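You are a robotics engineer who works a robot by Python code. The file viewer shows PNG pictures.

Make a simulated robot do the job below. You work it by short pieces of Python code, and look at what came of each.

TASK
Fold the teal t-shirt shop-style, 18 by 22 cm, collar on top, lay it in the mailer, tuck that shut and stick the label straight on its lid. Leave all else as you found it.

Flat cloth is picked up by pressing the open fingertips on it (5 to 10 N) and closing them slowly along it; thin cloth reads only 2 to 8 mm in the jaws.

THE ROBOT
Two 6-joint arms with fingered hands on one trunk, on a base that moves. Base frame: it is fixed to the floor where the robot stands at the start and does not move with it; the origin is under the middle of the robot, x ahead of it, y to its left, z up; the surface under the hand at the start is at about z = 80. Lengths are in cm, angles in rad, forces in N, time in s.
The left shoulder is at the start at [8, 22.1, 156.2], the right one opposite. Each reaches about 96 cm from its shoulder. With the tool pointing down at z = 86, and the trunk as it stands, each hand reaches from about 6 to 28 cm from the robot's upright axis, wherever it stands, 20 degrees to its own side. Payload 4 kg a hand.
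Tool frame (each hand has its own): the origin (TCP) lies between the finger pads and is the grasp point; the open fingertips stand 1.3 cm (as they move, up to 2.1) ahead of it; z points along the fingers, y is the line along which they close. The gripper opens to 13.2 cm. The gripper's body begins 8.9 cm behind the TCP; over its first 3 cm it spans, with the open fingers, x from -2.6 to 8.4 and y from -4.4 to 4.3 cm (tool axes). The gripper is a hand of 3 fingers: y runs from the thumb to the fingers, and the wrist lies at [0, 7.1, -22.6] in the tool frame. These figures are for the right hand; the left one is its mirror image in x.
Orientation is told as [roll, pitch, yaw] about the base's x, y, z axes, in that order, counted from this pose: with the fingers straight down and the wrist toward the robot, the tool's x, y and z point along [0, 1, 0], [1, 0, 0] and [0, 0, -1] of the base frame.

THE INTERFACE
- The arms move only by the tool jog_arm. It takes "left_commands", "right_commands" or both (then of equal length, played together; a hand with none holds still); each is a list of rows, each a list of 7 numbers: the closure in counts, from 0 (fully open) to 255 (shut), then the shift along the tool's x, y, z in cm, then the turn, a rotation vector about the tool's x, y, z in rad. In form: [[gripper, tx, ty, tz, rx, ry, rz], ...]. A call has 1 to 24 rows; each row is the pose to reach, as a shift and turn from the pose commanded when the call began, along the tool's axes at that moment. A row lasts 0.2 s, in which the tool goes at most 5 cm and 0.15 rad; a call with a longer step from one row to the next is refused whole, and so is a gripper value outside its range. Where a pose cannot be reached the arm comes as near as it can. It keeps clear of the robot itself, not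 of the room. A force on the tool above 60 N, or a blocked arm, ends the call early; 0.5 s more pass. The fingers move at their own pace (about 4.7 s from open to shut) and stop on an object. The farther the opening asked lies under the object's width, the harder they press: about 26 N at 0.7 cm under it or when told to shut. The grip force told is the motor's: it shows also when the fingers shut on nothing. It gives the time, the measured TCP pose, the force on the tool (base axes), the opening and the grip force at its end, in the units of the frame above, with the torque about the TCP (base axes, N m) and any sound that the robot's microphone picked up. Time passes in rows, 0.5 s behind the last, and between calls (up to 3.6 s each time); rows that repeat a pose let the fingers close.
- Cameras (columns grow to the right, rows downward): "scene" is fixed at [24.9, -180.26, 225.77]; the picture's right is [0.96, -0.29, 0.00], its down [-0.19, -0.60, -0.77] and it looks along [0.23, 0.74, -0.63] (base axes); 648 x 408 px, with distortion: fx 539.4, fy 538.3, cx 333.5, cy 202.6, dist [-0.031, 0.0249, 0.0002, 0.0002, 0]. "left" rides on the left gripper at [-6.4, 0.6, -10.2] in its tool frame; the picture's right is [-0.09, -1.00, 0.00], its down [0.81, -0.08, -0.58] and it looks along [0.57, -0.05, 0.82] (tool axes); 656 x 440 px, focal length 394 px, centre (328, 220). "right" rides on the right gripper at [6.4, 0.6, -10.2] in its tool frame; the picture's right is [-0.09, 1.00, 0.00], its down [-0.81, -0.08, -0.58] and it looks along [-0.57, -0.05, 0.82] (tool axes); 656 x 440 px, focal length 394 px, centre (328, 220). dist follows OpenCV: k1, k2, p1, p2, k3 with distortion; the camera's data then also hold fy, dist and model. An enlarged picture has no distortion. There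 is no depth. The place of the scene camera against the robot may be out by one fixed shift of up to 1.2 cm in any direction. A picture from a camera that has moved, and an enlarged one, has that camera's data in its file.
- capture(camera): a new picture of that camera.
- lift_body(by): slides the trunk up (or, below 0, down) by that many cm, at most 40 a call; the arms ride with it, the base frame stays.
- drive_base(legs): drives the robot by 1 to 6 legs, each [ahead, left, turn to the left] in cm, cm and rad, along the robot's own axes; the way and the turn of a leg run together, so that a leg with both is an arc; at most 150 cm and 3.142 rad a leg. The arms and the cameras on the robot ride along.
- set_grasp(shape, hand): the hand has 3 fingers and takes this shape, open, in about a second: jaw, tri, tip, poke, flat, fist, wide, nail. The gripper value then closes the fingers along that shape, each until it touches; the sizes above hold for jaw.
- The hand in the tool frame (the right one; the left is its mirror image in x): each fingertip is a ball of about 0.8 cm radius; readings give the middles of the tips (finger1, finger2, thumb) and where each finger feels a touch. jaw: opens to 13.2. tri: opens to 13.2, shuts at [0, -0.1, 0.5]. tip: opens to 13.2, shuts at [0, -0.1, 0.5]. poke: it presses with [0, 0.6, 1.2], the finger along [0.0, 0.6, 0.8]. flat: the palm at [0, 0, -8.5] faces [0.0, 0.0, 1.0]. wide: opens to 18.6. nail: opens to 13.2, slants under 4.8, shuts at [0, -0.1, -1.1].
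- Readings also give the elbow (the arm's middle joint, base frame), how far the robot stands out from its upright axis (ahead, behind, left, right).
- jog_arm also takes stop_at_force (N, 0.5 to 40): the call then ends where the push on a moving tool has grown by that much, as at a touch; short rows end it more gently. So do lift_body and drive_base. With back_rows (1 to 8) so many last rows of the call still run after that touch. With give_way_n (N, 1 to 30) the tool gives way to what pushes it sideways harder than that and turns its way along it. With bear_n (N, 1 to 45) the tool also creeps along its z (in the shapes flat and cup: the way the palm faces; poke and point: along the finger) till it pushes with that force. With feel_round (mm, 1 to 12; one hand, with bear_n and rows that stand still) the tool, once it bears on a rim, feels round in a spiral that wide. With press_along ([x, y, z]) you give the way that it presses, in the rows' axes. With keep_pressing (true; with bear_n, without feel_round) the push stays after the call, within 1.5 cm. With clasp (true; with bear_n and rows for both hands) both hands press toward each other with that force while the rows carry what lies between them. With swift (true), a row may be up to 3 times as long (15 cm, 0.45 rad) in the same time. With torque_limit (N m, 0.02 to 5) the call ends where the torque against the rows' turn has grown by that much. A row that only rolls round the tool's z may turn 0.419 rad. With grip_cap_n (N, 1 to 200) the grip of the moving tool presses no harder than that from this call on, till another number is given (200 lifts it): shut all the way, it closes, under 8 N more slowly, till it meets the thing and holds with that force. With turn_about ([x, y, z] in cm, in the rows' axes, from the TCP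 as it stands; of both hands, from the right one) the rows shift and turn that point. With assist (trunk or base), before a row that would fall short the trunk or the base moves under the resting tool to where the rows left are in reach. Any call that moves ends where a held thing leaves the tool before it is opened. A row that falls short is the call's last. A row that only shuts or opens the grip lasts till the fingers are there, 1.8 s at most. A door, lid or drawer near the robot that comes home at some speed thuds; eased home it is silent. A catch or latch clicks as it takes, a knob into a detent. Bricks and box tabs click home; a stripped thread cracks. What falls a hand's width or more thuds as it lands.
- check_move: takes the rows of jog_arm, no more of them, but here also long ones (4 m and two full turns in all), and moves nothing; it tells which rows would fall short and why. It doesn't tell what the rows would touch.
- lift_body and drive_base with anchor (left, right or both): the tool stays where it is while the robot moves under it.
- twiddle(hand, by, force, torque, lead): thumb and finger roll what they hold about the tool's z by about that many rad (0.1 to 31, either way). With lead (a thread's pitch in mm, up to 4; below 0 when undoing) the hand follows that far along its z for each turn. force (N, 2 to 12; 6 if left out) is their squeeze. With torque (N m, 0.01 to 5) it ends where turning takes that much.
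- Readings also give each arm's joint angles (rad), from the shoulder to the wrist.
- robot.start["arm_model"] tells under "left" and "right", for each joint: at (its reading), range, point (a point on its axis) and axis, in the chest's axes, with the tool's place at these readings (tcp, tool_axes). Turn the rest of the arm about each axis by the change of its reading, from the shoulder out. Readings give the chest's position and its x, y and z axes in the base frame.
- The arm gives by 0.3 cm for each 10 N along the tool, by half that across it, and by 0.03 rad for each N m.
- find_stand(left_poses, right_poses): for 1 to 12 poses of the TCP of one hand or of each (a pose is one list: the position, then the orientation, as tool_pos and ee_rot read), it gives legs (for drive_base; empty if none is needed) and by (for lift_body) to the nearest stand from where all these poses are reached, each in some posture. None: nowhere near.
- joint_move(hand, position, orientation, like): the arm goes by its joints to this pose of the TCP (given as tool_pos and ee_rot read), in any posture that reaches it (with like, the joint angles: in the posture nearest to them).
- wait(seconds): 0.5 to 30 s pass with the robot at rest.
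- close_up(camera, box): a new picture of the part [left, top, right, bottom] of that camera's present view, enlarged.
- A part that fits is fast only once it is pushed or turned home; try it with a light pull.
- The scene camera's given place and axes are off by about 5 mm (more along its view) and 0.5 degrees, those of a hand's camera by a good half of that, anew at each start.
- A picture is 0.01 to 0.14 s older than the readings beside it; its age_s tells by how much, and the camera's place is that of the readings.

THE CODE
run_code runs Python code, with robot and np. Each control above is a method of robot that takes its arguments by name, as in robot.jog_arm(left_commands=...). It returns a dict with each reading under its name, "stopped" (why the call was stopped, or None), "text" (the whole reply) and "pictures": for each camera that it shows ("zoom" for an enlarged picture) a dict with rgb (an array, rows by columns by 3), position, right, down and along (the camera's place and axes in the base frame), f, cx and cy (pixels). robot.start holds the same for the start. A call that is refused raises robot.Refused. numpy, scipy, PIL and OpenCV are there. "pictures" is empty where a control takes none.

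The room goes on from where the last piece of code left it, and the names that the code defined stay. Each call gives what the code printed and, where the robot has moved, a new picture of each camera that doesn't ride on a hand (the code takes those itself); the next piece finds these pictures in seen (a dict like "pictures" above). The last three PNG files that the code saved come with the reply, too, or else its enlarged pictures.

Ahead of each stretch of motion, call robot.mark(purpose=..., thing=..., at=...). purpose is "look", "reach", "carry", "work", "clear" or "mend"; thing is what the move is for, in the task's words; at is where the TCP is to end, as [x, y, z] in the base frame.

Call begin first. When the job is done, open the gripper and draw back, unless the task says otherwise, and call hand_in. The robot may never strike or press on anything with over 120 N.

Request:
begin()

```text
The code runs in /workdir/runs/start0.
t: 0.0
left_tool_pos: [61.4, -3.3, 102.68]
left_ee_rot: [0.002, 0.002, 0.0]
left_ft_force: [0.0, 0.0, 0.0]
left_moment: [0.0, 0.0, 0.0]
left_width: 13.19
left_grip_force: 0.0
left_shape: jaw
left_fingertips: [[-1.2, 7.41, 0.4], [1.21, 7.43, 0.57], [0.07, -7.54, 0.44]]
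left_joint angles: [-0.398, 0.997, 0.0, 0.281, 0.267, -1.922, 0.407]
left_elbow: [38.9, 9.1, 139.0]
right_tool_pos: [43.77, -52.07, 92.34]
right_ee_rot: [0.002, 0.002, 0.0]
right_ft_force: [0.0, 0.0, 0.0]
right_moment: [0.0, 0.0, 0.0]
right_width: 13.19
right_grip_force: 0.2
right_shape: jaw
right_fingertips: [[1.19, 7.37, 0.51], [-1.18, 7.36, 0.51], [0.0, -7.52, 0.37]]
right_joint angles: [0.613, 0.412, 0.0, 1.028, -0.419, -2.004, -0.679]
right_elbow: [23.2, -32.7, 123.4]
trunk travel left (down, up): [-81.4, 2.6]
robot x, y, heading: [0.09, 0.34, -0.004]
stands out: [75.0, 29.0, 31.0, 58.0]
chest position: [0.5, -0.24, 156.18]
chest axes: [[1.0, 0.0, -0.0032], [0.0, 1.0, 0.0015], [0.0032, -0.0015, 1.0]]
at 0 s; pictures: scene
```

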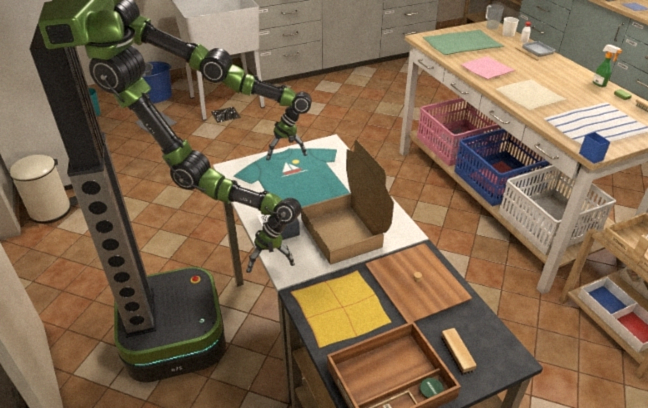

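```python
from PIL import Image
import pprint
def save(p,name):
    Image.fromarray(np.asarray(p['rgb']).astype(np.uint8)).save(name)
print(robot.start.keys())
r=robot.close_up(camera='scene',box=[205,115,445,295])
z=r['pictures']['zoom']; save(z,'z.png')
print({k:v for k,v in z.items() if k!='rgb'}, z['rgb'].shape)
for c in ['left','right']:
    r=robot.capture(camera=c)
    p=r['pictures'][c]; save(p,c+'.png'); print({k:v for k,v in p.items() if k!='rgb'})
print(r.keys())
pprint.pprint(robot.start['arm_model'])
print({k:v for k,v in robot.start['pictures']['scene'].items() if k!='rgb'})
```

```text
dict_keys(['stopped', 'text', 't', 'left_tool_pos', 'left_ee_rot', 'left_ft_force', 'left_moment', 'left_width', 'left_grip_force', 'left_shape', 'left_fingertips', 'left_joint angles', 'left_elbow', 'right_tool_pos', 'right_ee_rot', 'right_ft_force', 'right_moment', 'right_width', 'right_grip_force', 'right_shape', 'right_fingertips', 'right_joint angles', 'right_elbow', 'trunk travel left (down, up)', 'robot x, y, heading', 'stands out', 'chest position', 'chest axes', 'pictures', 'arm_model'])
{'position': array([  24.9 , -180.26,  225.77]), 'right': array([ 0.9555, -0.295 ,  0.    ]), 'down': array([-0.1866, -0.6044, -0.7745]), 'along': array([ 0.2285,  0.7401, -0.6325]), 'f': 1224.9, 'cx': 343.2, 'cy': 199.8, 'age_s': 0.102} (411, 648, 3)
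{'position': array([ 62.03,  -9.67, 112.87]), 'right': array([-0.9957, -0.0929,  0.0015]), 'down': array([-0.0751,  0.8139,  0.5762]), 'along': array([-0.0548,  0.5736, -0.8173]), 'f': 394.1, 'cx': 328.0, 'cy': 220.0, 'age_s': 0.082}
{'position': array([ 44.39, -45.73, 102.61]), 'right': array([ 0.9957, -0.0924, -0.0019]), 'down': array([-0.0746, -0.8149,  0.5748]), 'along': array([-0.0547, -0.5722, -0.8182]), 'f': 394.1, 'cx': 328.0, 'cy': 220.0, 'age_s': 0.093}
dict_keys(['stopped', 'text', 'taken', 'pictures'])
{'left': {'at': [-0.39741, 0.99606, 0.0, 0.28152, 0.26738, -1.92213, 0.40579],
          'axis': [[-0.0032, 0.0015, 1.0],
                   [-0.387, -0.9221, 0.0002],
                   [0.0, 0.0, 0.0],
                   [-0.387, -0.9221, 0.0002],
                   [-0.8836, 0.371, 0.2857],
                   [-0.3036, -0.9185, 0.2534],
                   [0.6388, 0.0011, 0.7694]],
          'point': [[7.47, 22.34, 10.37],
                    [7.5, 22.32, 0.0],
                    [16.23, 18.66, -6.08],
                    [38.48, 9.31, -17.08],
                    [47.15, 5.67, -23.84],
                    [67.7, -2.95, -30.49],
                    [63.23, -2.96, -35.87]],
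          'range': [[-1.8675, 1.8675],
                    [-1.15192, 2.16421],
                    [0.0, 0.0],
                    [0.03491, 2.56563],
                    [-2.86234, 2.86234],
                    [-2.00713, 2.00713],
                    [-3.00197, 3.00197]],
          'slides': [False, False, False, False, False, False, False],
          'tcp': [60.75, -2.98, -53.09],
          'tool_axes': [[-0.0001, 1.0, -0.0013],
                        [1.0, 0.0001, 0.0052],
                        [0.0052, -0.0013, -1.0]]},
 'right': {'at': [0.61209, 0.4126, 0.0, 1.02748, -0.41853, -2.00451, -0.67876],
           'axis': [[0.0032, -0.0015, -1.0],
                    [-0.5745, -0.8185, -0.0006],
                    [0.0, 0.0, 0.0],
                    [-0.5745, -0.8185, -0.0006],
                    [0.8119, -0.5698, -0.1269],
                    [-0.4829, -0.7777, 0.4026],
                    [-0.6389, -0.0016, -0.7693]],
           'point': [[7.47, -21.83, 10.43],
                     [7.5, -21.85, 0.07],
                     [11.23, -24.45, -10.22],
                     [22.76, -32.53, -32.69],
                     [31.26, -38.49, -37.85],
                     [50.14, -51.74, -40.8],
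                     [45.67, -51.75, -46.18]],
           'range': [[-1.8675, 1.8675],
                     [-1.15192, 2.16421],
                     [0.0, 0.0],
                     [0.03491, 2.56563],
                     [-2.86234, 2.86234],
                     [-2.00713, 2.00713],
                     [-3.00197, 3.00197]],
           'slides': [False, False, False, False, False, False, False],
           'tcp': [43.18, -51.79, -63.39],
           'tool_axes': [[-0.0001, 1.0, -0.0019],
                         [1.0, 0.0002, 0.0051],
                         [0.0051, -0.0019, -1.0]]}}
{'position': array([  24.9 , -180.26,  225.77]), 'right': array([ 0.9555, -0.295 ,  0.    ]), 'down': array([-0.1866, -0.6044, -0.7745]), 'along': array([ 0.2285,  0.7401, -0.6325]), 'f': 539.4, 'cx': 333.5, 'cy': 202.6, 'fy': 538.3, 'dist': array([-0.031 ,  0.0249,  0.0002,  0.0002,  0.    ]), 'model': 'radial', 'age_s': 0.102}
at 0 s; pictures: z.png, left.png, right.png
```

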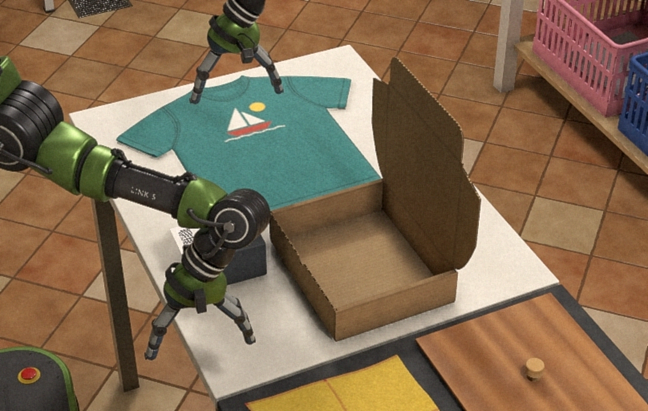

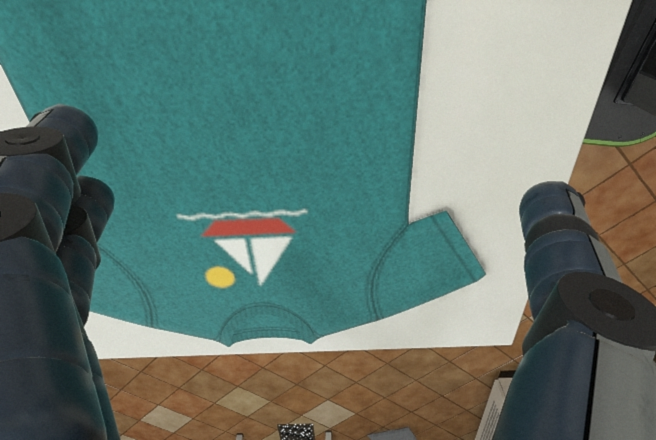

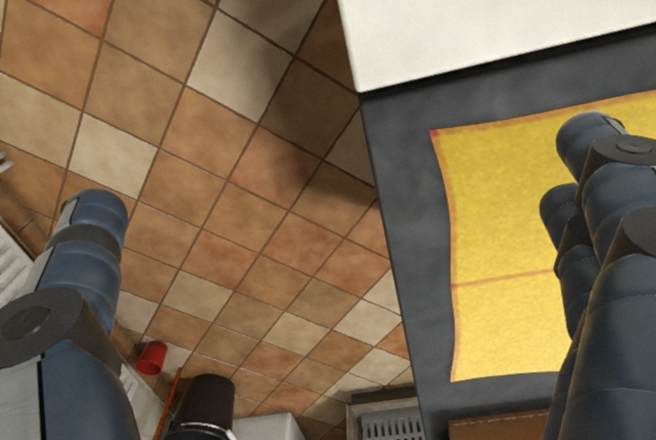

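```python
def cu(cam,box,name):
    r=robot.close_up(camera=cam,box=box); z=r['pictures']['zoom']; save(z,name); return z
Z={}
Z['shirt']=cu('scene',[225,135,365,225],'a.png')
Z['box']=cu('scene',[275,135,415,275],'b.png')
Z['label']=cu('scene',[245,190,335,250],'c.png')
for k,z in Z.items(): print(k,{k:v for k,v in z.items() if k!='rgb'}, z['rgb'].shape)
```

```text
shirt {'position': array([  24.9 , -180.26,  225.77]), 'right': array([ 0.9555, -0.295 ,  0.    ]), 'down': array([-0.1866, -0.6044, -0.7745]), 'along': array([ 0.2285,  0.7401, -0.6325]), 'f': 2451.1, 'cx': 499.2, 'cy': 308.3, 'age_s': 0.102} (411, 648, 3)
box {'position': array([  24.9 , -180.26,  225.77]), 'right': array([ 0.9555, -0.295 ,  0.    ]), 'down': array([-0.1866, -0.6044, -0.7745]), 'along': array([ 0.2285,  0.7401, -0.6325]), 'f': 1577.2, 'cx': 290.3, 'cy': 198.2, 'age_s': 0.102} (411, 648, 3)
label {'position': array([  24.9 , -180.26,  225.77]), 'right': array([ 0.9555, -0.295 ,  0.    ]), 'down': array([-0.1866, -0.6044, -0.7745]), 'along': array([ 0.2285,  0.7401, -0.6325]), 'f': 3680.0, 'cx': 621.0, 'cy': 86.0, 'age_s': 0.102} (411, 648, 3)
at 0 s; pictures: a.png, b.png, c.png
```

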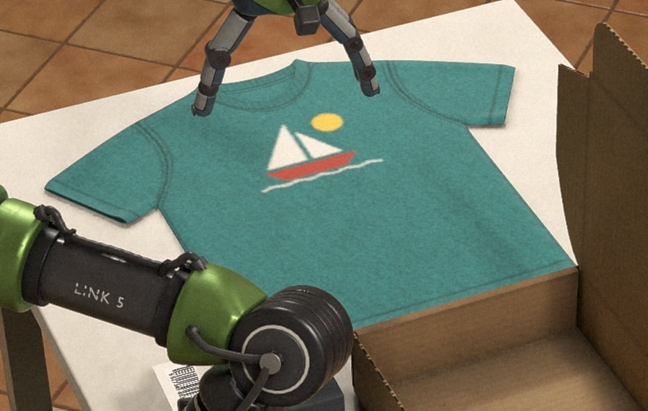

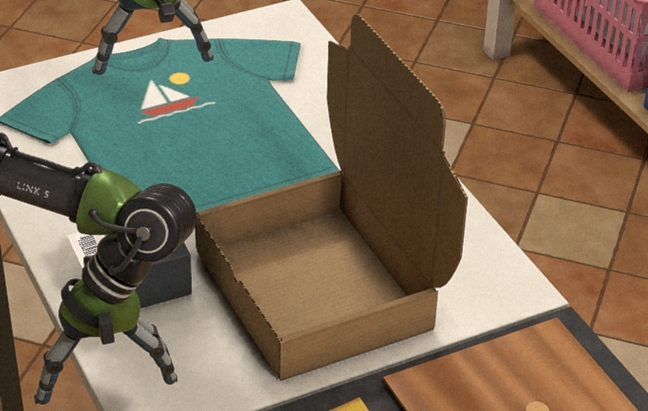

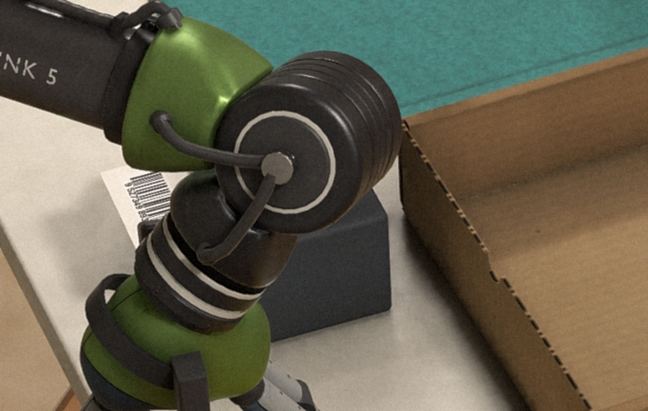

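```python
import cv2
from scipy.spatial.transform import Rotation as Rot
np.set_printoptions(precision=2,suppress=True)
def ray(p,u,v):
    x=(u-p['cx'])/p['f']; y=(v-p['cy'])/p.get('fy',p['f'])
    if 'dist' in p:
        K=np.array([[p['f'],0,p['cx']],[0,p['fy'],p['cy']],[0,0,1]])
        x,y=cv2.undistortPoints(np.array([[[u,v]]],float),K,np.array(p['dist']))[0,0]
    d=np.array(p['along'])+x*np.array(p['right'])+y*np.array(p['down'])
    return np.array(p['position'],float),d/np.linalg.norm(d)
def onz(p,u,v,z=80.):
    o,d=ray(p,u,v); return o+d*(z-o[2])/d[2]
def proj(p,P):
    P=np.asarray(P,float); q=P-np.array(p['position'])
    zc=q@np.array(p['along']); x=q@np.array(p['right'])/zc; y=q@np.array(p['down'])/zc
    if 'dist' in p:
        k1,k2,p1,p2,k3=p['dist']; r2=x*x+y*y; k=1+k1*r2+k2*r2*r2+k3*r2**3
        x,y=x*k+2*p1*x*y+p2*(r2+2*x*x), y*k+p1*(r2+2*y*y)+2*p2*x*y
    u=p['cx']+p['f']*x; v=p['cy']+p.get('fy',p['f'])*y
    u=np.where(zc>0,u,-1e4)
    return np.stack([u,v],-1)
def tri(*obs):
    A=np.zeros((3,3)); b=np.zeros(3); rs=[]
    for p,u,v in obs:
        o,d=ray(p,u,v); M=np.eye(3)-np.outer(d,d); A+=M; b+=M@o; rs.append((M,o))
    X=np.linalg.solve(A,b); return X,[round(float(np.linalg.norm(M@(X-o))),2) for M,o in rs]
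def ortho(p,xr,yr,z=80.,s=10,name=None,grid=5):
    # picture: x to the right, y up
    xs=np.arange(xr[0],xr[1],1/s); ys=np.arange(yr[1],yr[0],-1/s)
    X,Y=np.meshgrid(xs,ys); uv=proj(p,np.stack([X,Y,np.full_like(X,z)],-1)).astype(np.float32)
    im=cv2.remap(np.ascontiguousarray(p['rgb']).astype(np.uint8),uv[...,0],uv[...,1],cv2.INTER_CUBIC)
    if grid:
        ov=im.copy()
        for x in range(int(np.ceil(xr[0]/grid)*grid),int(xr[1])+1,grid):
            c=int(round((x-xr[0])*s)); cv2.line(ov,(c,0),(c,im.shape[0]),(255,255,0),1); cv2.putText(im,str(x),(c+2,12),0,0.4,(255,0,0),1);cv2.putText(ov,str(x),(c+2,12),0,0.4,(255,0,0),1)
        for y in range(int(np.ceil(yr[0]/grid)*grid),int(yr[1])+1,grid):
            c=int(round((yr[1]-y)*s)); cv2.line(ov,(0,c),(im.shape[1],c),(255,255,0),1); cv2.putText(im,str(y),(2,c-2),0,0.4,(255,0,0),1);cv2.putText(ov,str(y),(2,c-2),0,0.4,(255,0,0),1)
        im=cv2.addWeighted(im,0.7,ov,0.3,0)
    if name: Image.fromarray(im).save(name)
    return im
L0=robot.capture(camera='left')['pictures']['left']; R0=robot.capture(camera='right')['pictures']['right']
Z['all']=cu('scene',[205,115,445,295],'z.png')
ortho(Z['all'],(30,105),(-65,40),name='a.png',s=9)
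ortho(L0,(30,105),(-25,40),name='b.png',s=10)
s=Z['shirt']
print('sun',tri((s,327,122),(L0,220,277)))
print('sleeve',tri((s,45,190),(L0,486,274)))
print('tablecorner',tri((Z['all'],70,114),(L0,513,345)))
print('tablecorner2',tri((Z['all'],217,402),(R0,359,92)))
print('collar',tri((s,297,60),(L0,229,346)))
```

```text
sun (array([68.54, 16.06, 86.35]), [0.94, 0.94])
sleeve (array([40.08, 20.98, 79.31]), [0.98, 0.98])
tablecorner (array([32.2 , 33.67, 79.  ]), [0.78, 0.78])
tablecorner2 (array([ 44.62, -52.46,  80.89]), [0.8, 0.8])
collar (array([67.  , 20.64, 90.72]), [1.07, 1.07])
at 0 s; pictures: z.png, a.png, b.png
```

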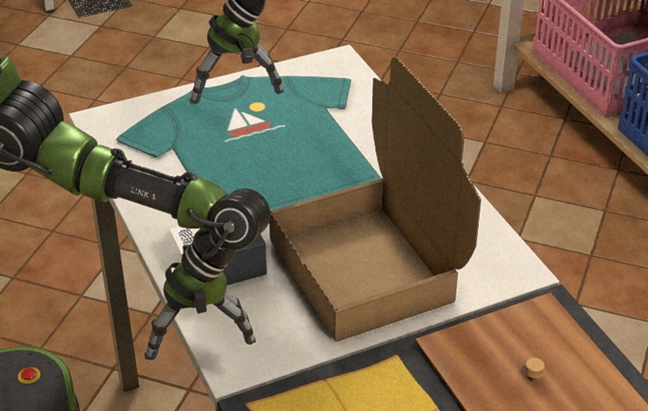

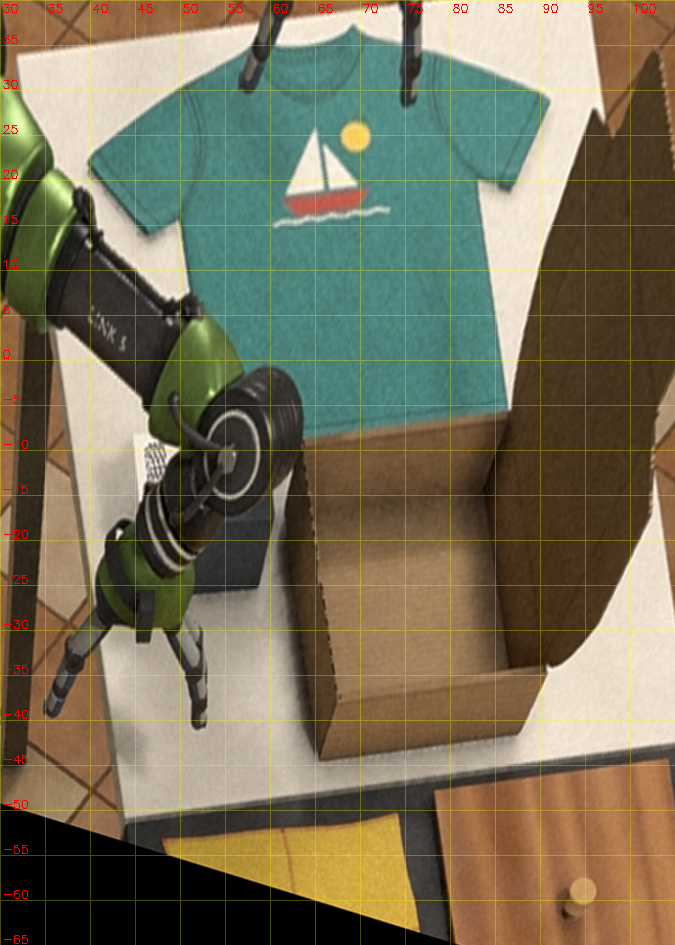

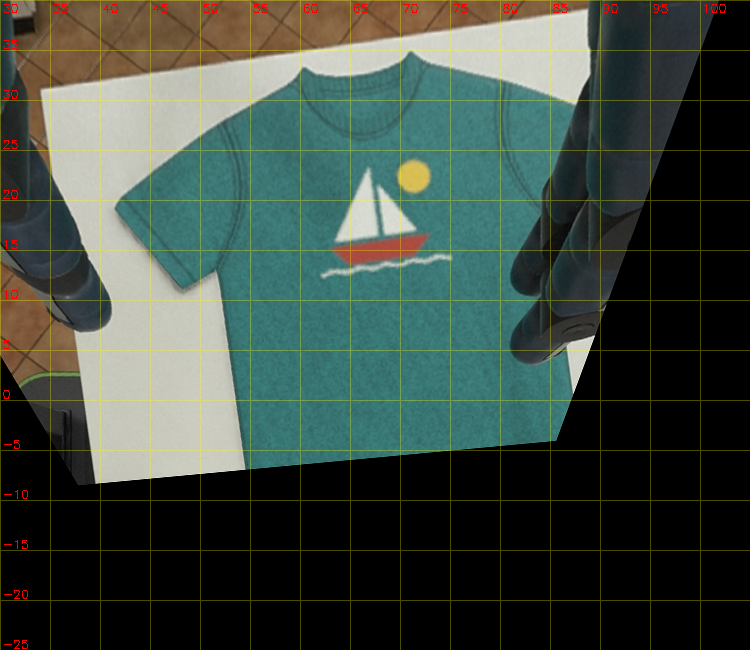

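```python
Z['lid1']=cu('scene',[325,135,410,200],'a.png')
Z['lid2']=cu('scene',[325,185,410,250],'b.png')
Z['front']=cu('scene',[290,195,390,270],'c.png')
```

```text
at 0 s; pictures: a.png, b.png, c.png
```

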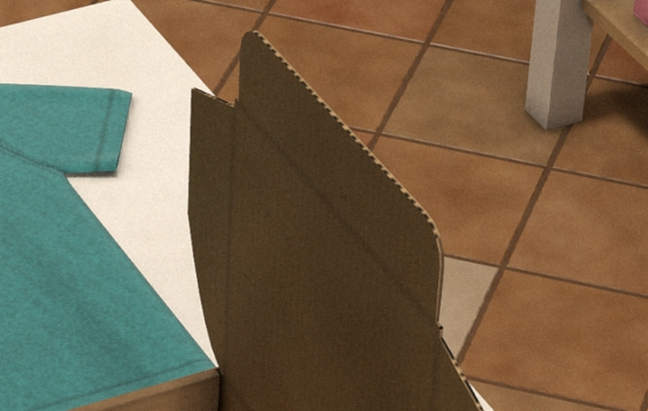

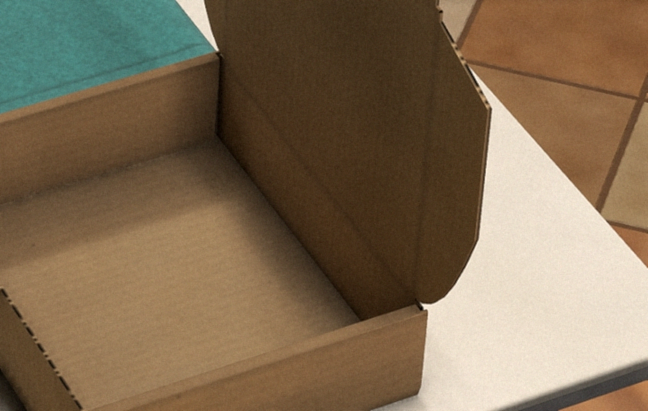

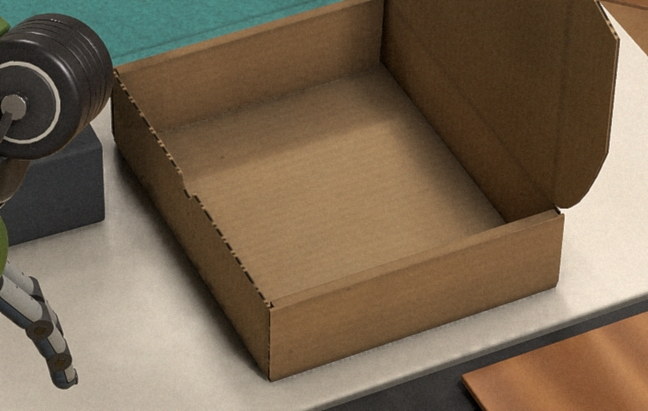

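```python
from PIL import ImageDraw
R00=np.array([[0,1,0],[1,0,0],[0,0,-1.]]).T
def RM(rpy): return Rot.from_euler('xyz',rpy).as_matrix()@R00
def RPY(R): return Rot.from_matrix(R@R00.T).as_euler('xyz')
S=robot.start
def tips(S,h): return np.array(S[h+'_tool_pos'])+np.array(S[h+'_fingertips'])@RM(S[h+'_ee_rot']).T
def draw(p,pts,name,r=None,lines=(),k=1,gain=1.0):
    im=Image.fromarray(np.clip(np.asarray(p['rgb'])*float(gain),0,255).astype(np.uint8))
    if k!=1: im=im.resize((im.width*k,im.height*k),Image.BICUBIC)
    d=ImageDraw.Draw(im)
    for P in pts:
        u,v=(proj(p,P)+0.5)*k-0.5; rr=2 if r is None else k*r*p['f']/((np.array(P)-p['position'])@p['along'])
        d.ellipse([u-rr,v-rr,u+rr,v+rr],outline=(255,0,0))
    for ln in lines:
        d.line([tuple((proj(p,P)+0.5)*k-0.5) for P in ln],fill=(255,0,255))
    im.save(name)
a=cu('scene',[250,125,330,175],'a.png'); draw(a,tips(S,'left'),'a.png',r=0.8)
b=cu('scene',[235,230,315,280],'b.png'); draw(b,tips(S,'right'),'b.png',r=0.8)
print(a['f'],proj(a,tips(S,'left')),proj(b,tips(S,'right')))
Z['tl']=a;Z['tr']=b
draw(L0,tips(S,'left'),'c.png',r=0.8)
```

```text
4364.7 [[478.41 256.96]
 [466.39 233.76]
 [179.6  293.68]] [[490.99 263.49]
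 [504.36 302.01]
 [151.33 355.78]]
at 0 s; pictures: a.png, b.png, c.png
```

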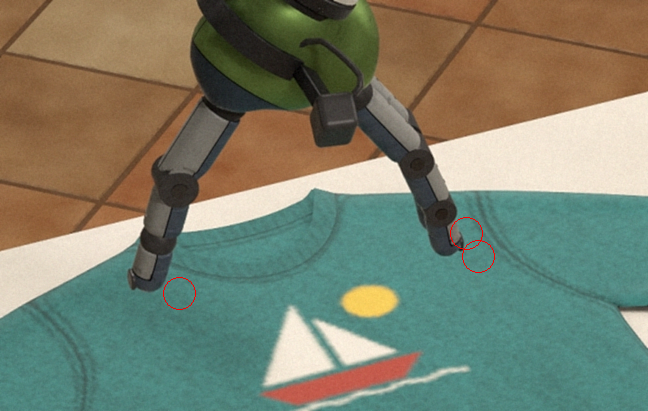

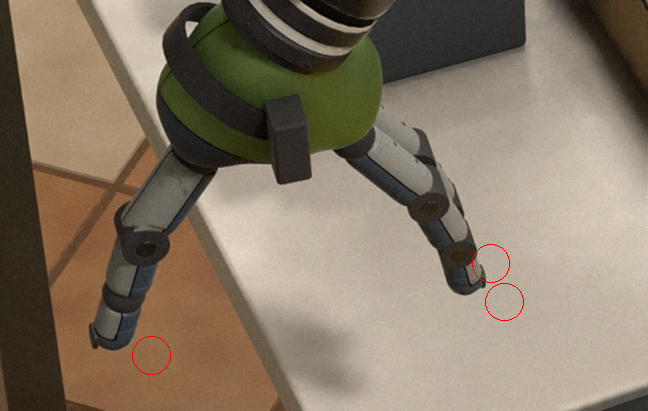

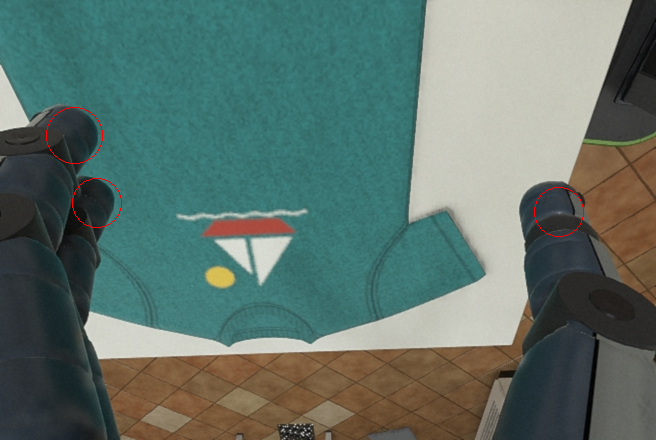

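```python
sc=S['pictures']['scene']
SHIFT=1.58*sc['right']+0.95*sc['down']
def fix(p):
    q=dict(p); q['position']=np.array(sc['position'])+SHIFT; return q
_cu=cu
def cu(cam,box,name=None):
    r=robot.close_up(camera=cam,box=box); z=r['pictures']['zoom']
    if name: save(z,name)
    return fix(z) if cam=='scene' else z
for k in Z: Z[k]=fix(Z[k])
s=Z['shirt']
print('sun',tri((s,327,122),(L0,220,277)))
print('sleeve',tri((s,45,190),(L0,486,274)))
print('tablecorner',tri((Z['all'],70,114),(L0,513,345)))
print('tablecorner2',tri((Z['all'],217,402),(R0,359,92)))
print('collar',tri((s,297,60),(L0,229,346)))
for n,(u,v) in dict(c1=(70,114),c2=(350,45),c3=(559,283),c4=(217,402)).items(): print(n,onz(Z['all'],u,v,80))
f=Z['front']
A=onz(f,270,381); B=onz(f,556,286); print('box base near',A,B,np.linalg.norm(A-B),np.degrees(np.arctan2(*(B-A)[1::-1])))
for h in (86,86.5,87,87.5,88):
    print(h,onz(f,271,305,h),onz(f,564,212,h),onz(f,113,69,h))
print('inner far',onz(f,380,62,80.3), onz(f,113,140,80))
ortho(Z['all'],(30,110),(-60,42),name='a.png',s=9)
ortho(Z['box'],(45,100),(-55,-5),z=87,name='b.png',s=14)
```

```text
sun (array([70.68, 21.43, 80.95]), [0.34, 0.34])
sleeve (array([41.04, 19.62, 79.73]), [0.16, 0.16])
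tablecorner (array([33.39, 31.7 , 79.72]), [0.09, 0.09])
tablecorner2 (array([ 45.36, -52.95,  79.53]), [0.13, 0.13])
collar (array([70.95, 36.37, 78.91]), [0.27, 0.27])
c1 [33.37 31.45 80.  ]
c2 [96.06 39.75 80.  ]
c3 [107.56 -44.32  80.  ]
c4 [ 45.16 -53.36  80.  ]
box base near [ 66.61 -46.23  80.  ] [ 88.63 -43.29  80.  ] 22.215940570082765 7.601461003731012
86 [ 67.06 -45.06  86.  ] [ 89.27 -42.25  86.  ] [ 63.13 -17.87  86.  ]
86.5 [ 66.92 -45.55  86.5 ] [ 89.04 -42.75  86.5 ] [ 63.   -18.46  86.5 ]
87 [ 66.77 -46.04  87.  ] [ 88.81 -43.25  87.  ] [ 62.87 -19.05  87.  ]
87.5 [ 66.62 -46.53  87.5 ] [ 88.59 -43.75  87.5 ] [ 62.73 -19.63  87.5 ]
88 [ 66.48 -47.02  88.  ] [ 88.36 -44.25  88.  ] [ 62.6  -20.22  88.  ]
inner far [ 84.52 -16.42  80.3 ] [ 62.64 -18.86  80.  ]
at 0 s; pictures: a.png, b.png
```

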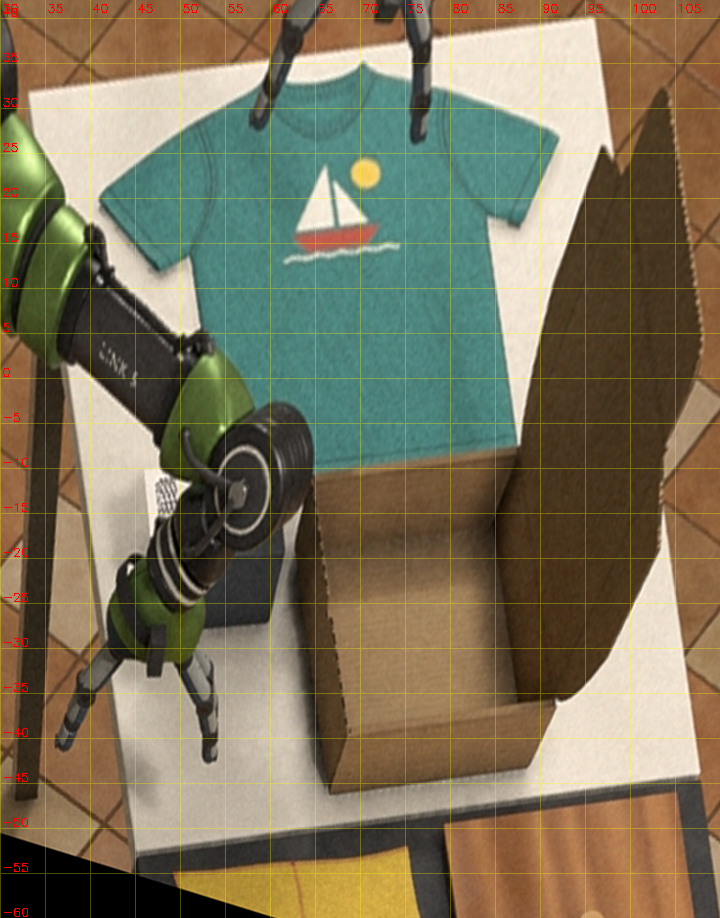

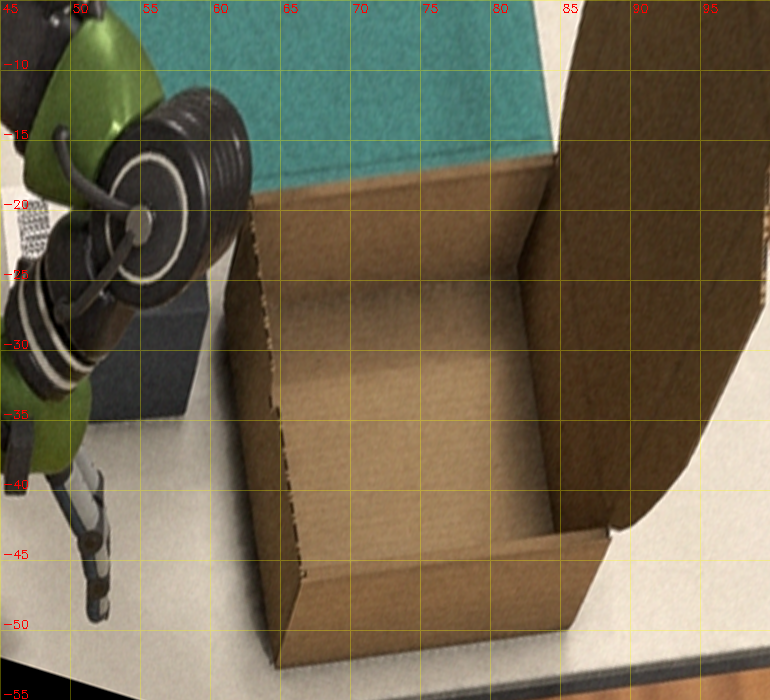

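```python
TH=np.radians(7.6)
U=np.array([np.cos(TH),np.sin(TH),0]); V=np.array([-np.sin(TH),np.cos(TH),0]); W=np.array([0,0,1.])
TR=np.stack([U,V,W],1)
def B(u,v=None,z=None):
    if v is None: return np.asarray(u,float)@TR.T
    return TR@np.array([u,v,z],float)
def T(P): return np.asarray(P,float)@TR
def orthoT(p,xr,yr,z=80.,s=10,name=None,grid=5,gain=1.0):
    q=dict(p)
    for k in ('position','right','down','along'): q[k]=T(p[k])
    if gain!=1: q['rgb']=np.clip(np.asarray(p['rgb'])*gain,0,255)
    return ortho(q,xr,yr,z,s,name,grid)
orthoT(Z['shirt'],(35,100),(-25,30),z=80.1,s=14,name='a.png')
orthoT(L0,(35,100),(-25,30),z=80.1,s=14,name='b.png')
print(T(A),T(onz(f,556,286)),T(onz(f,113,69,87)))
def onplane(p,u,v,P0,n):
    o,d=ray(p,u,v); return o+d*((np.array(P0)-o)@n)/(d@n)
l1,l2=Z['lid1'],Z['lid2']
print('hinge far',T(onz(l2,219,53,87)),'hinge near',T(onz(l2,422,305,87)))
for vv in (-28.3,-28.8,-29.3):
    print('far lid corner',vv,T(onplane(l1,238,102,B(0,vv,0),V)))
for vv in (-53,-53.5,-54):
    print('near lid corner',vv,T(onplane(l1,438,325,B(0,vv,0),V)))
im=np.clip(Z['box']['rgb']*1.0,0,255)
z=cu('scene',[330,135,410,245]); im=(255*(np.asarray(z['rgb'])/255.)**0.55).astype(np.uint8); Image.fromarray(im).resize((1296,822),Image.BICUBIC).save('c.png'); Z['lid']=z
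```

```text
[ 59.91 -54.64  80.  ] [ 82.13 -54.64  80.  ] [ 59.8  -27.19  87.  ]
hinge far [ 81.85 -27.22  87.  ] hinge near [ 82.14 -54.25  87.  ]
far lid corner -28.3 [ 82.13 -28.3  108.54]
far lid corner -28.8 [ 81.87 -28.8  108.92]
far lid corner -29.3 [ 81.61 -29.3  109.3 ]
near lid corner -53 [ 82.43 -53.   108.41]
near lid corner -53.5 [ 82.13 -53.5  108.86]
near lid corner -54 [ 81.82 -54.   109.31]
at 0 s; pictures: a.png, b.png, c.png
```

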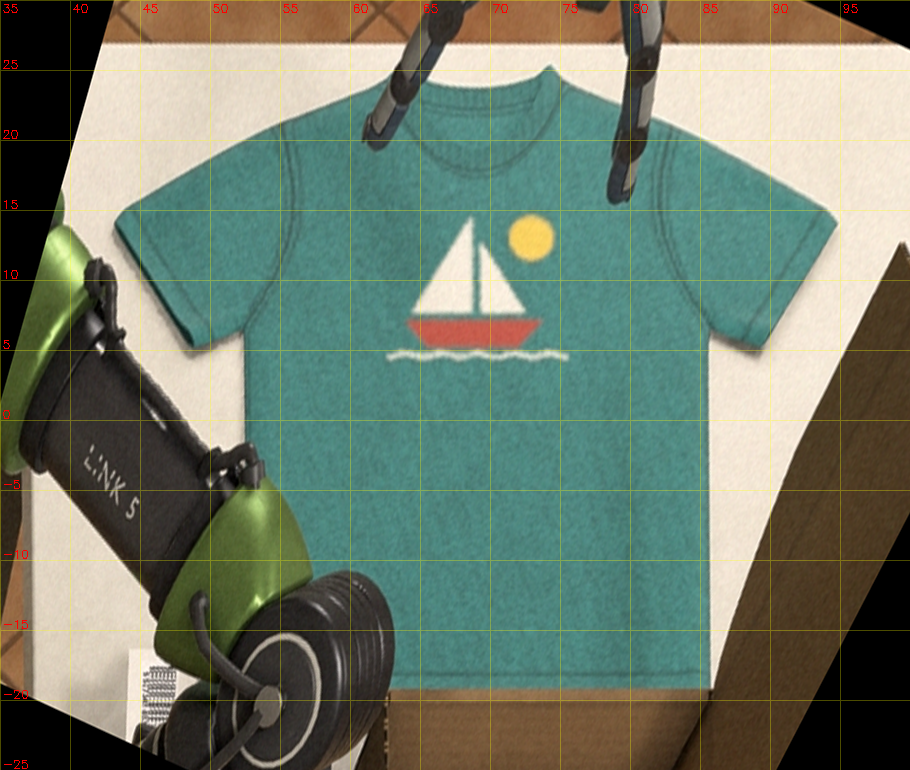

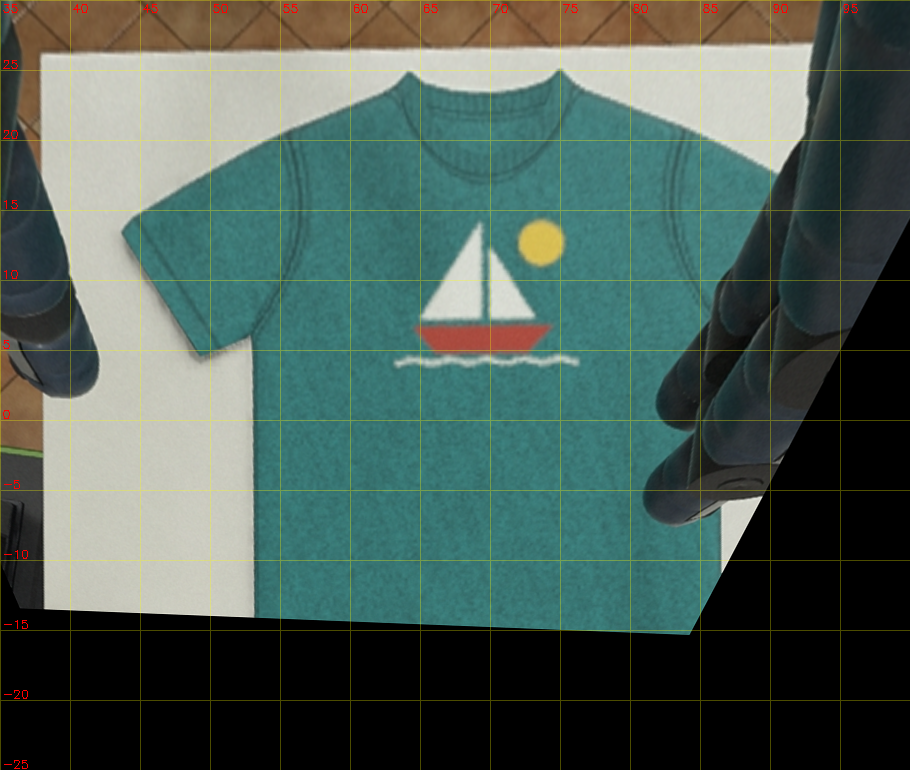

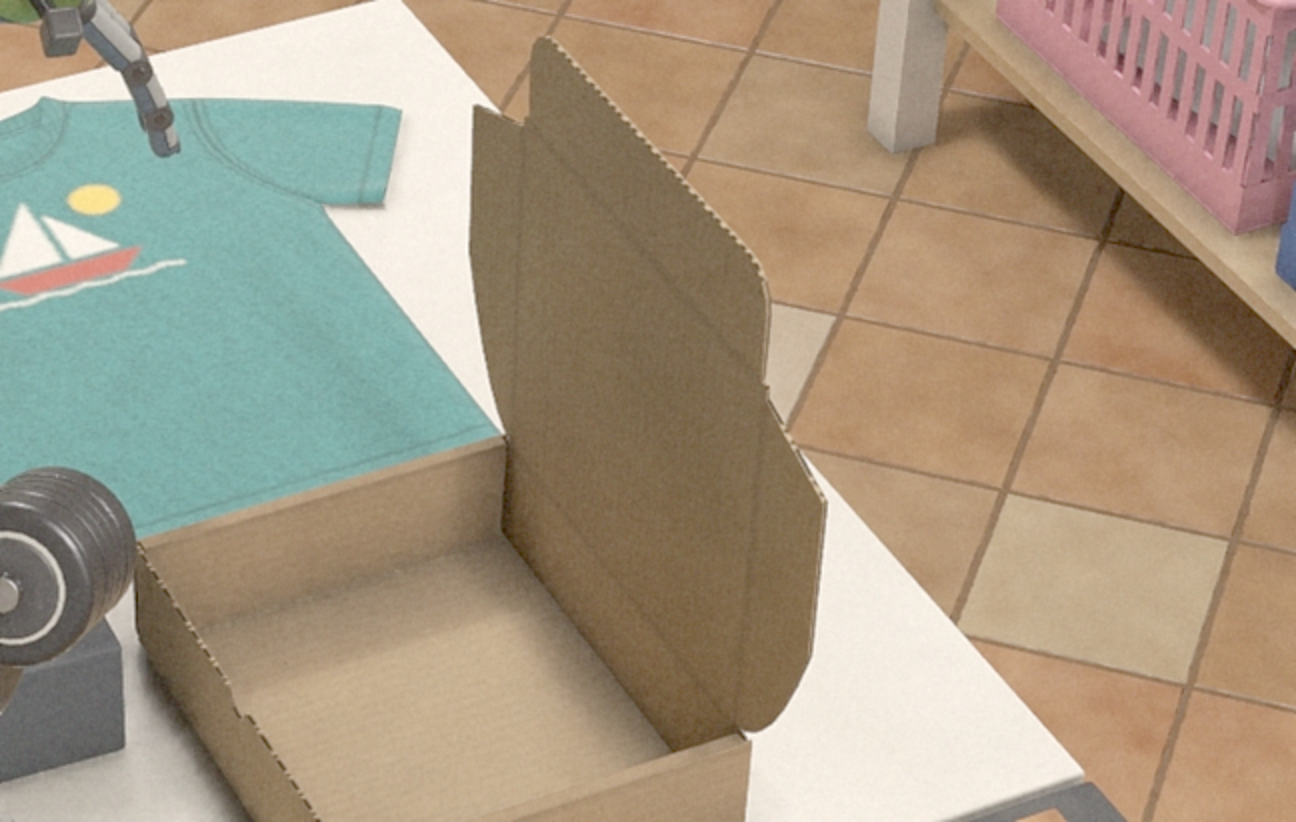

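```python
a=cu('left',[200,275,340,365],'a.png')
b=cu('left',[390,190,510,300],'b.png')
c=cu('scene',[228,165,288,200],'c.png')
```

```text
at 0 s; pictures: a.png, b.png, c.png
```

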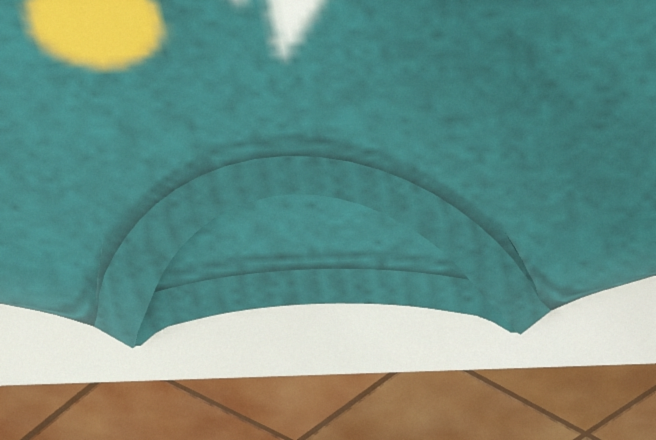

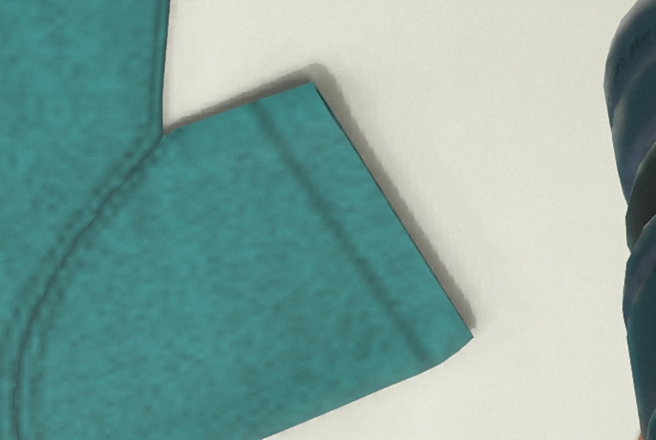

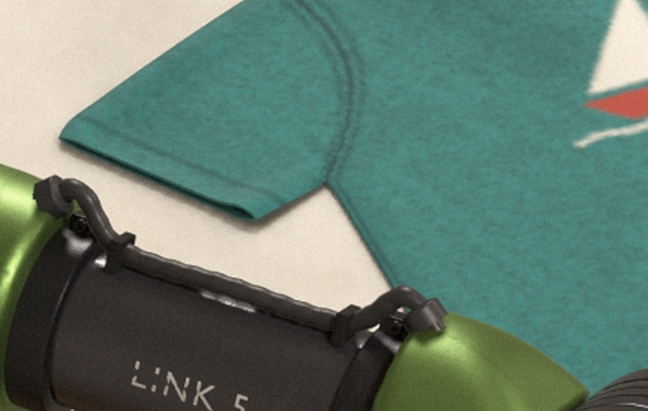

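```python
from scipy.optimize import least_squares
AM=robot.start['arm_model']
JI=[0,1,3,4,5,6]
def rv(a,t):
    K=np.array([[0,-a[2],a[1]],[a[2],0,-a[0]],[-a[1],a[0],0]]); return np.eye(3)+np.sin(t)*K+(1-np.cos(t))*K@K
MD={}
for h in AM:
    m=AM[h]; ax=np.array(m['axis'])[JI]; ax/=np.linalg.norm(ax,axis=1)[:,None]
    Rt=np.array(m['tool_axes']).T; u_,_,vt=np.linalg.svd(Rt)
    MD[h]=dict(at=np.array(m['at'])[JI],ax=ax,pt=np.array(m['point'])[JI],rg=np.array(m['range'])[JI],tcp=np.array(m['tcp']),R=u_@vt)
def fk(h,q,ch):
    m=MD[h]; R=ch[1].copy(); t=ch[0].copy(); pts=[]
    for i in range(6):
        pts.append(R@m['pt'][i]+t)
        Ri=rv(m['ax'][i],q[i]-m['at'][i]); t=t+R@(m['pt'][i]-Ri@m['pt'][i]); R=R@Ri
    return R@m['tcp']+t,R@m['R'],np.array(pts)
def ik(h,P,R,ch,q0):
    m=MD[h]
    def f(q):
        p,r,_=fk(h,q,ch); return np.r_[p-P,20*Rot.from_matrix(r@R.T).as_rotvec()]
    s=least_squares(f,np.clip(q0,m['rg'][:,0]+1e-3,m['rg'][:,1]-1e-3),bounds=(m['rg'][:,0],m['rg'][:,1]),max_nfev=60)
    return s.x,np.linalg.norm(s.fun)
def chest(S): return (np.array(S['chest position'],float),np.array(S['chest axes'],float).T)
def chestAt(u,v,z,head=None):
    head=TH if head is None else head
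    Rz=rv(W,head); return (B(u,v,z)+Rz@np.array([0.45,-0.5,0]),Rz)
def Q(S,h): return np.array(S[h+'_joint angles'])[JI]
for h in MD: print(h,fk(h,Q(S,h),chest(S))[0],S[h+'_tool_pos'])
def RT(yaw=0,pitch=0,roll=0):
    # tool frame: yaw about z, then lean about table axes. pitch>0: fingers point to +u ; roll>0: fingers point to +v (degrees)
    return TR@rv(np.array([1.,0,0]),np.radians(roll))@rv(np.array([0,1.,0]),-np.radians(pitch))@rv(W,np.radians(yaw))@R00
print(T(RT(0,20,0)[:,2]),T(RT(0,0,20)[:,2]),T(RT(90)[:,1]))
def margin(h,q): rg=MD[h]['rg']; return np.minimum(q-rg[:,0],rg[:,1]-q).min()
for bu in (0,8,15):
  for cz in (156,146,138,130):
    ch=chestAt(bu,0,cz,0 if bu==0 else TH); out=[]
    for h,v in (('left',20.),('right',-17.)):
        q=Q(S,h)
        for (u,z) in ((60,81.3),(70,101),(52,81.3),(70,81.3),(52,101),(78,81.3)):
            q,e=ik(h,B(u,v,z),RT(),ch,q); out.append('%.2f'%margin(h,q) if e<0.1 else 'X%.0f '%e)
        out.append('|')
    print(bu,cz,*out)
```

```text
left [ 61.1   -3.17 102.93] [61.4, -3.3, 102.68]
right [ 43.43 -51.97  92.56] [43.77, -52.07, 92.34]
[ 0.34  0.   -0.94] [-0.    0.34 -0.94] [0. 1. 0.]
0 156 X3  X1  X1  X9  X9  X13  | X7  X5  X2  X12  X5  X17  |
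0 146 0.04 X1  X5  X4  X15  X9  | X2  X2  X2  X8  X10  X13  |
0 138 X4  X5  X8  X2  X20  X6  | X0  X2  X5  X5  X15  X10  |
0 130 X7  X10  X12  X0  X25  X4  | X3  X5  X8  X3  X19  X8  |
8 156 X1  X2  0.14 X6  X12  X10  | X1  X2  0.15 X6  X12  X10  |
8 146 X2  X5  X8  X1  X18  X6  | X2  X5  X7  X2  X18  X6  |
8 138 X7  X10  X11  X1  X24  X3  | X8  X16  X9  X1  X23  X3  |
8 130 X10  X14  X16  X3  X29  X1  | X12  X20  X12  X3  X28  X1  |
15 156 0.16 X9  0.07 X2  X16  X6  | 0.17 X8  0.08 X2  X16  X6  |
15 146 X4  X14  X5  X1  X23  X2  | X4  X14  X4  X0  X22  X2  |
15 138 X11  X15  X15  X5  X29  X1  | X9  X17  X8  X5  X28  X0  |
15 130 X15  X20  X20  X8  X34  X3  | X12  X21  X12  X12  X20  X3  |
at 0 s; pictures: none, as the robot has not moved
```

```python
def wrap(a): return (a+np.pi)%(2*np.pi)-np.pi
def sp1(k,p,q):
    pp=p-k*(k@p); qq=q-k*(k@q); return np.arctan2(k@np.cross(pp,qq),pp@qq)
def sp2(k1,k2,p,q):
    c=k1@k2; al=(c*(k2@p)-k1@q)/(c*c-1); be=(c*(k1@q)-k2@p)/(c*c-1); cr=np.cross(k1,k2)
    g2=(p@p-al*al-be*be-2*al*be*c)/(cr@cr); g=np.sqrt(max(g2,0)); o=[]
    for s in (1,-1):
        zz=al*k1+be*k2+s*g*cr; o.append((sp1(k1,zz,q),sp1(k2,p,zz)))
    return o
def aik(h,P,R,ch):
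    m=MD[h]; ax,pt=m['ax'],m['pt']
    Pc=ch[1].T@(P-ch[0]); Rc=ch[1].T@R
    w0=pt[4]; wt=m['R'].T@(w0-m['tcp']); w=Pc+Rc@wt
    s=pt[1]; d=np.linalg.norm(w-s)
    a=pt[2]-s; b=w0-pt[2]; la,lb=np.linalg.norm(a),np.linalg.norm(b)
    reach=la+lb-d
    cs=np.clip((d*d-la*la-lb*lb)/(2*la*lb),-1,1); t3=np.arccos(cs)-sp1(ax[2],a,b)
    w1=pt[2]+rv(ax[2],t3)@b-s
    t1=sp1(ax[0],w0-s,w-s); t2=sp1(ax[1],w1,rv(ax[0],-t1)@(w-s))
    R3=rv(ax[0],t1)@rv(ax[1],t2)@rv(ax[2],t3); Rw=R3.T@Rc@m['R'].T
    out=[]
    for t4,t5 in sp2(ax[3],ax[4],ax[5],Rw@ax[5]):
        e=np.cross(ax[5],ax[4]); t6=sp1(ax[5],e,rv(ax[4],-t5)@rv(ax[3],-t4)@Rw@e)
        q=wrap(m['at']+np.array([t1,t2,t3,t4,t5,t6])); mg=margin(h,q)
        if reach<0: mg=min(mg,reach/10)
        out.append((mg,q))
    out.sort(key=lambda o:o[1][4])   # first: wrist pitch negative (as now)
    return out
for h in MD: print(h,aik(h,np.array(S[h+'_tool_pos']),RM(S[h+'_ee_rot']),chest(S)),Q(S,h))
for yaw in (0,30,60,90,120,150,170,180,-170,-150,-120,-90,-60,-30):
    row=[]
    for cz in (156,140,125):
      ch=chestAt(0,0,cz)
      for z in (81.3,101):
        ok=[u for u in range(10,110,2) if aik('left',B(u,22,z),RT(yaw),ch)[0][0]>0.03]
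        row.append('%3d-%3d(%2d)'%(min(ok),max(ok),len(ok)) if ok else '    --     ')
    print('%5d'%yaw,*row)
```

```text
left [(np.float64(-0.04714254925044799), array([-0.4 ,  1.03,  0.21,  0.26, -1.89,  0.4 ])), (np.float64(-0.04714254925044799), array([-0.4 ,  1.03,  0.21, -2.88,  1.89, -2.74]))] [-0.4   1.    0.28  0.27 -1.92  0.41]
right [(np.float64(0.014121299733713455), array([ 0.61,  0.43,  0.99, -0.42, -1.99, -0.67])), (np.float64(0.01423440897138395), array([0.61, 0.43, 0.99, 2.73, 1.99, 2.47]))] [ 0.61  0.41  1.03 -0.42 -2.   -0.68]
    0  10- 50(21)     --          --          --          --          --     
   30  10- 50(21)  66- 66( 1)  64- 64( 1)     --          --          --     
   60  10- 52(22)  64- 68( 3)  58- 66( 5)  74- 74( 1)  72- 72( 1)     --     
   90  10- 56(24)  22- 70(25)  16- 68(27)  68- 76( 5)  62- 76( 8)  76- 78( 2)
  120  10- 60(26)  14- 74(31)  14- 72(30)  42- 80(20)  32- 80(25)  66- 82( 9)
  150  14- 62(25)  14- 78(33)  14- 76(32)  38- 84(24)  34- 82(25)  60- 86(14)
  170  16- 64(25)  16- 78(32)  16- 76(31)  66- 84(10)  36- 82(24)  82- 86( 3)
  180  16- 18( 2)  16- 16( 1)  16- 16( 1)     --          --          --     
 -170  16- 64(25)  16- 78(32)  16- 76(31)  70- 84( 8)  36- 82(17)  82- 86( 3)
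 -150  14- 62(25)  14- 78(33)  14- 76(32)  38- 84(24)  34- 82(25)  60- 86(14)
 -120  12- 60(25)  14- 74(31)  12- 72(31)  40- 80(21)  32- 80(25)  66- 82( 9)
  -90  10- 56(24)  20- 70(26)  16- 68(27)  66- 76( 6)  62- 76( 8)  76- 78( 2)
  -60  10- 52(22)  62- 68( 4)  58- 66( 5)  74- 74( 1)  72- 72( 1)     --     
  -30  10- 50(21)  66- 66( 1)  64- 64( 1)     --          --          --
at 0 s; pictures: none, as the robot has not moved
```

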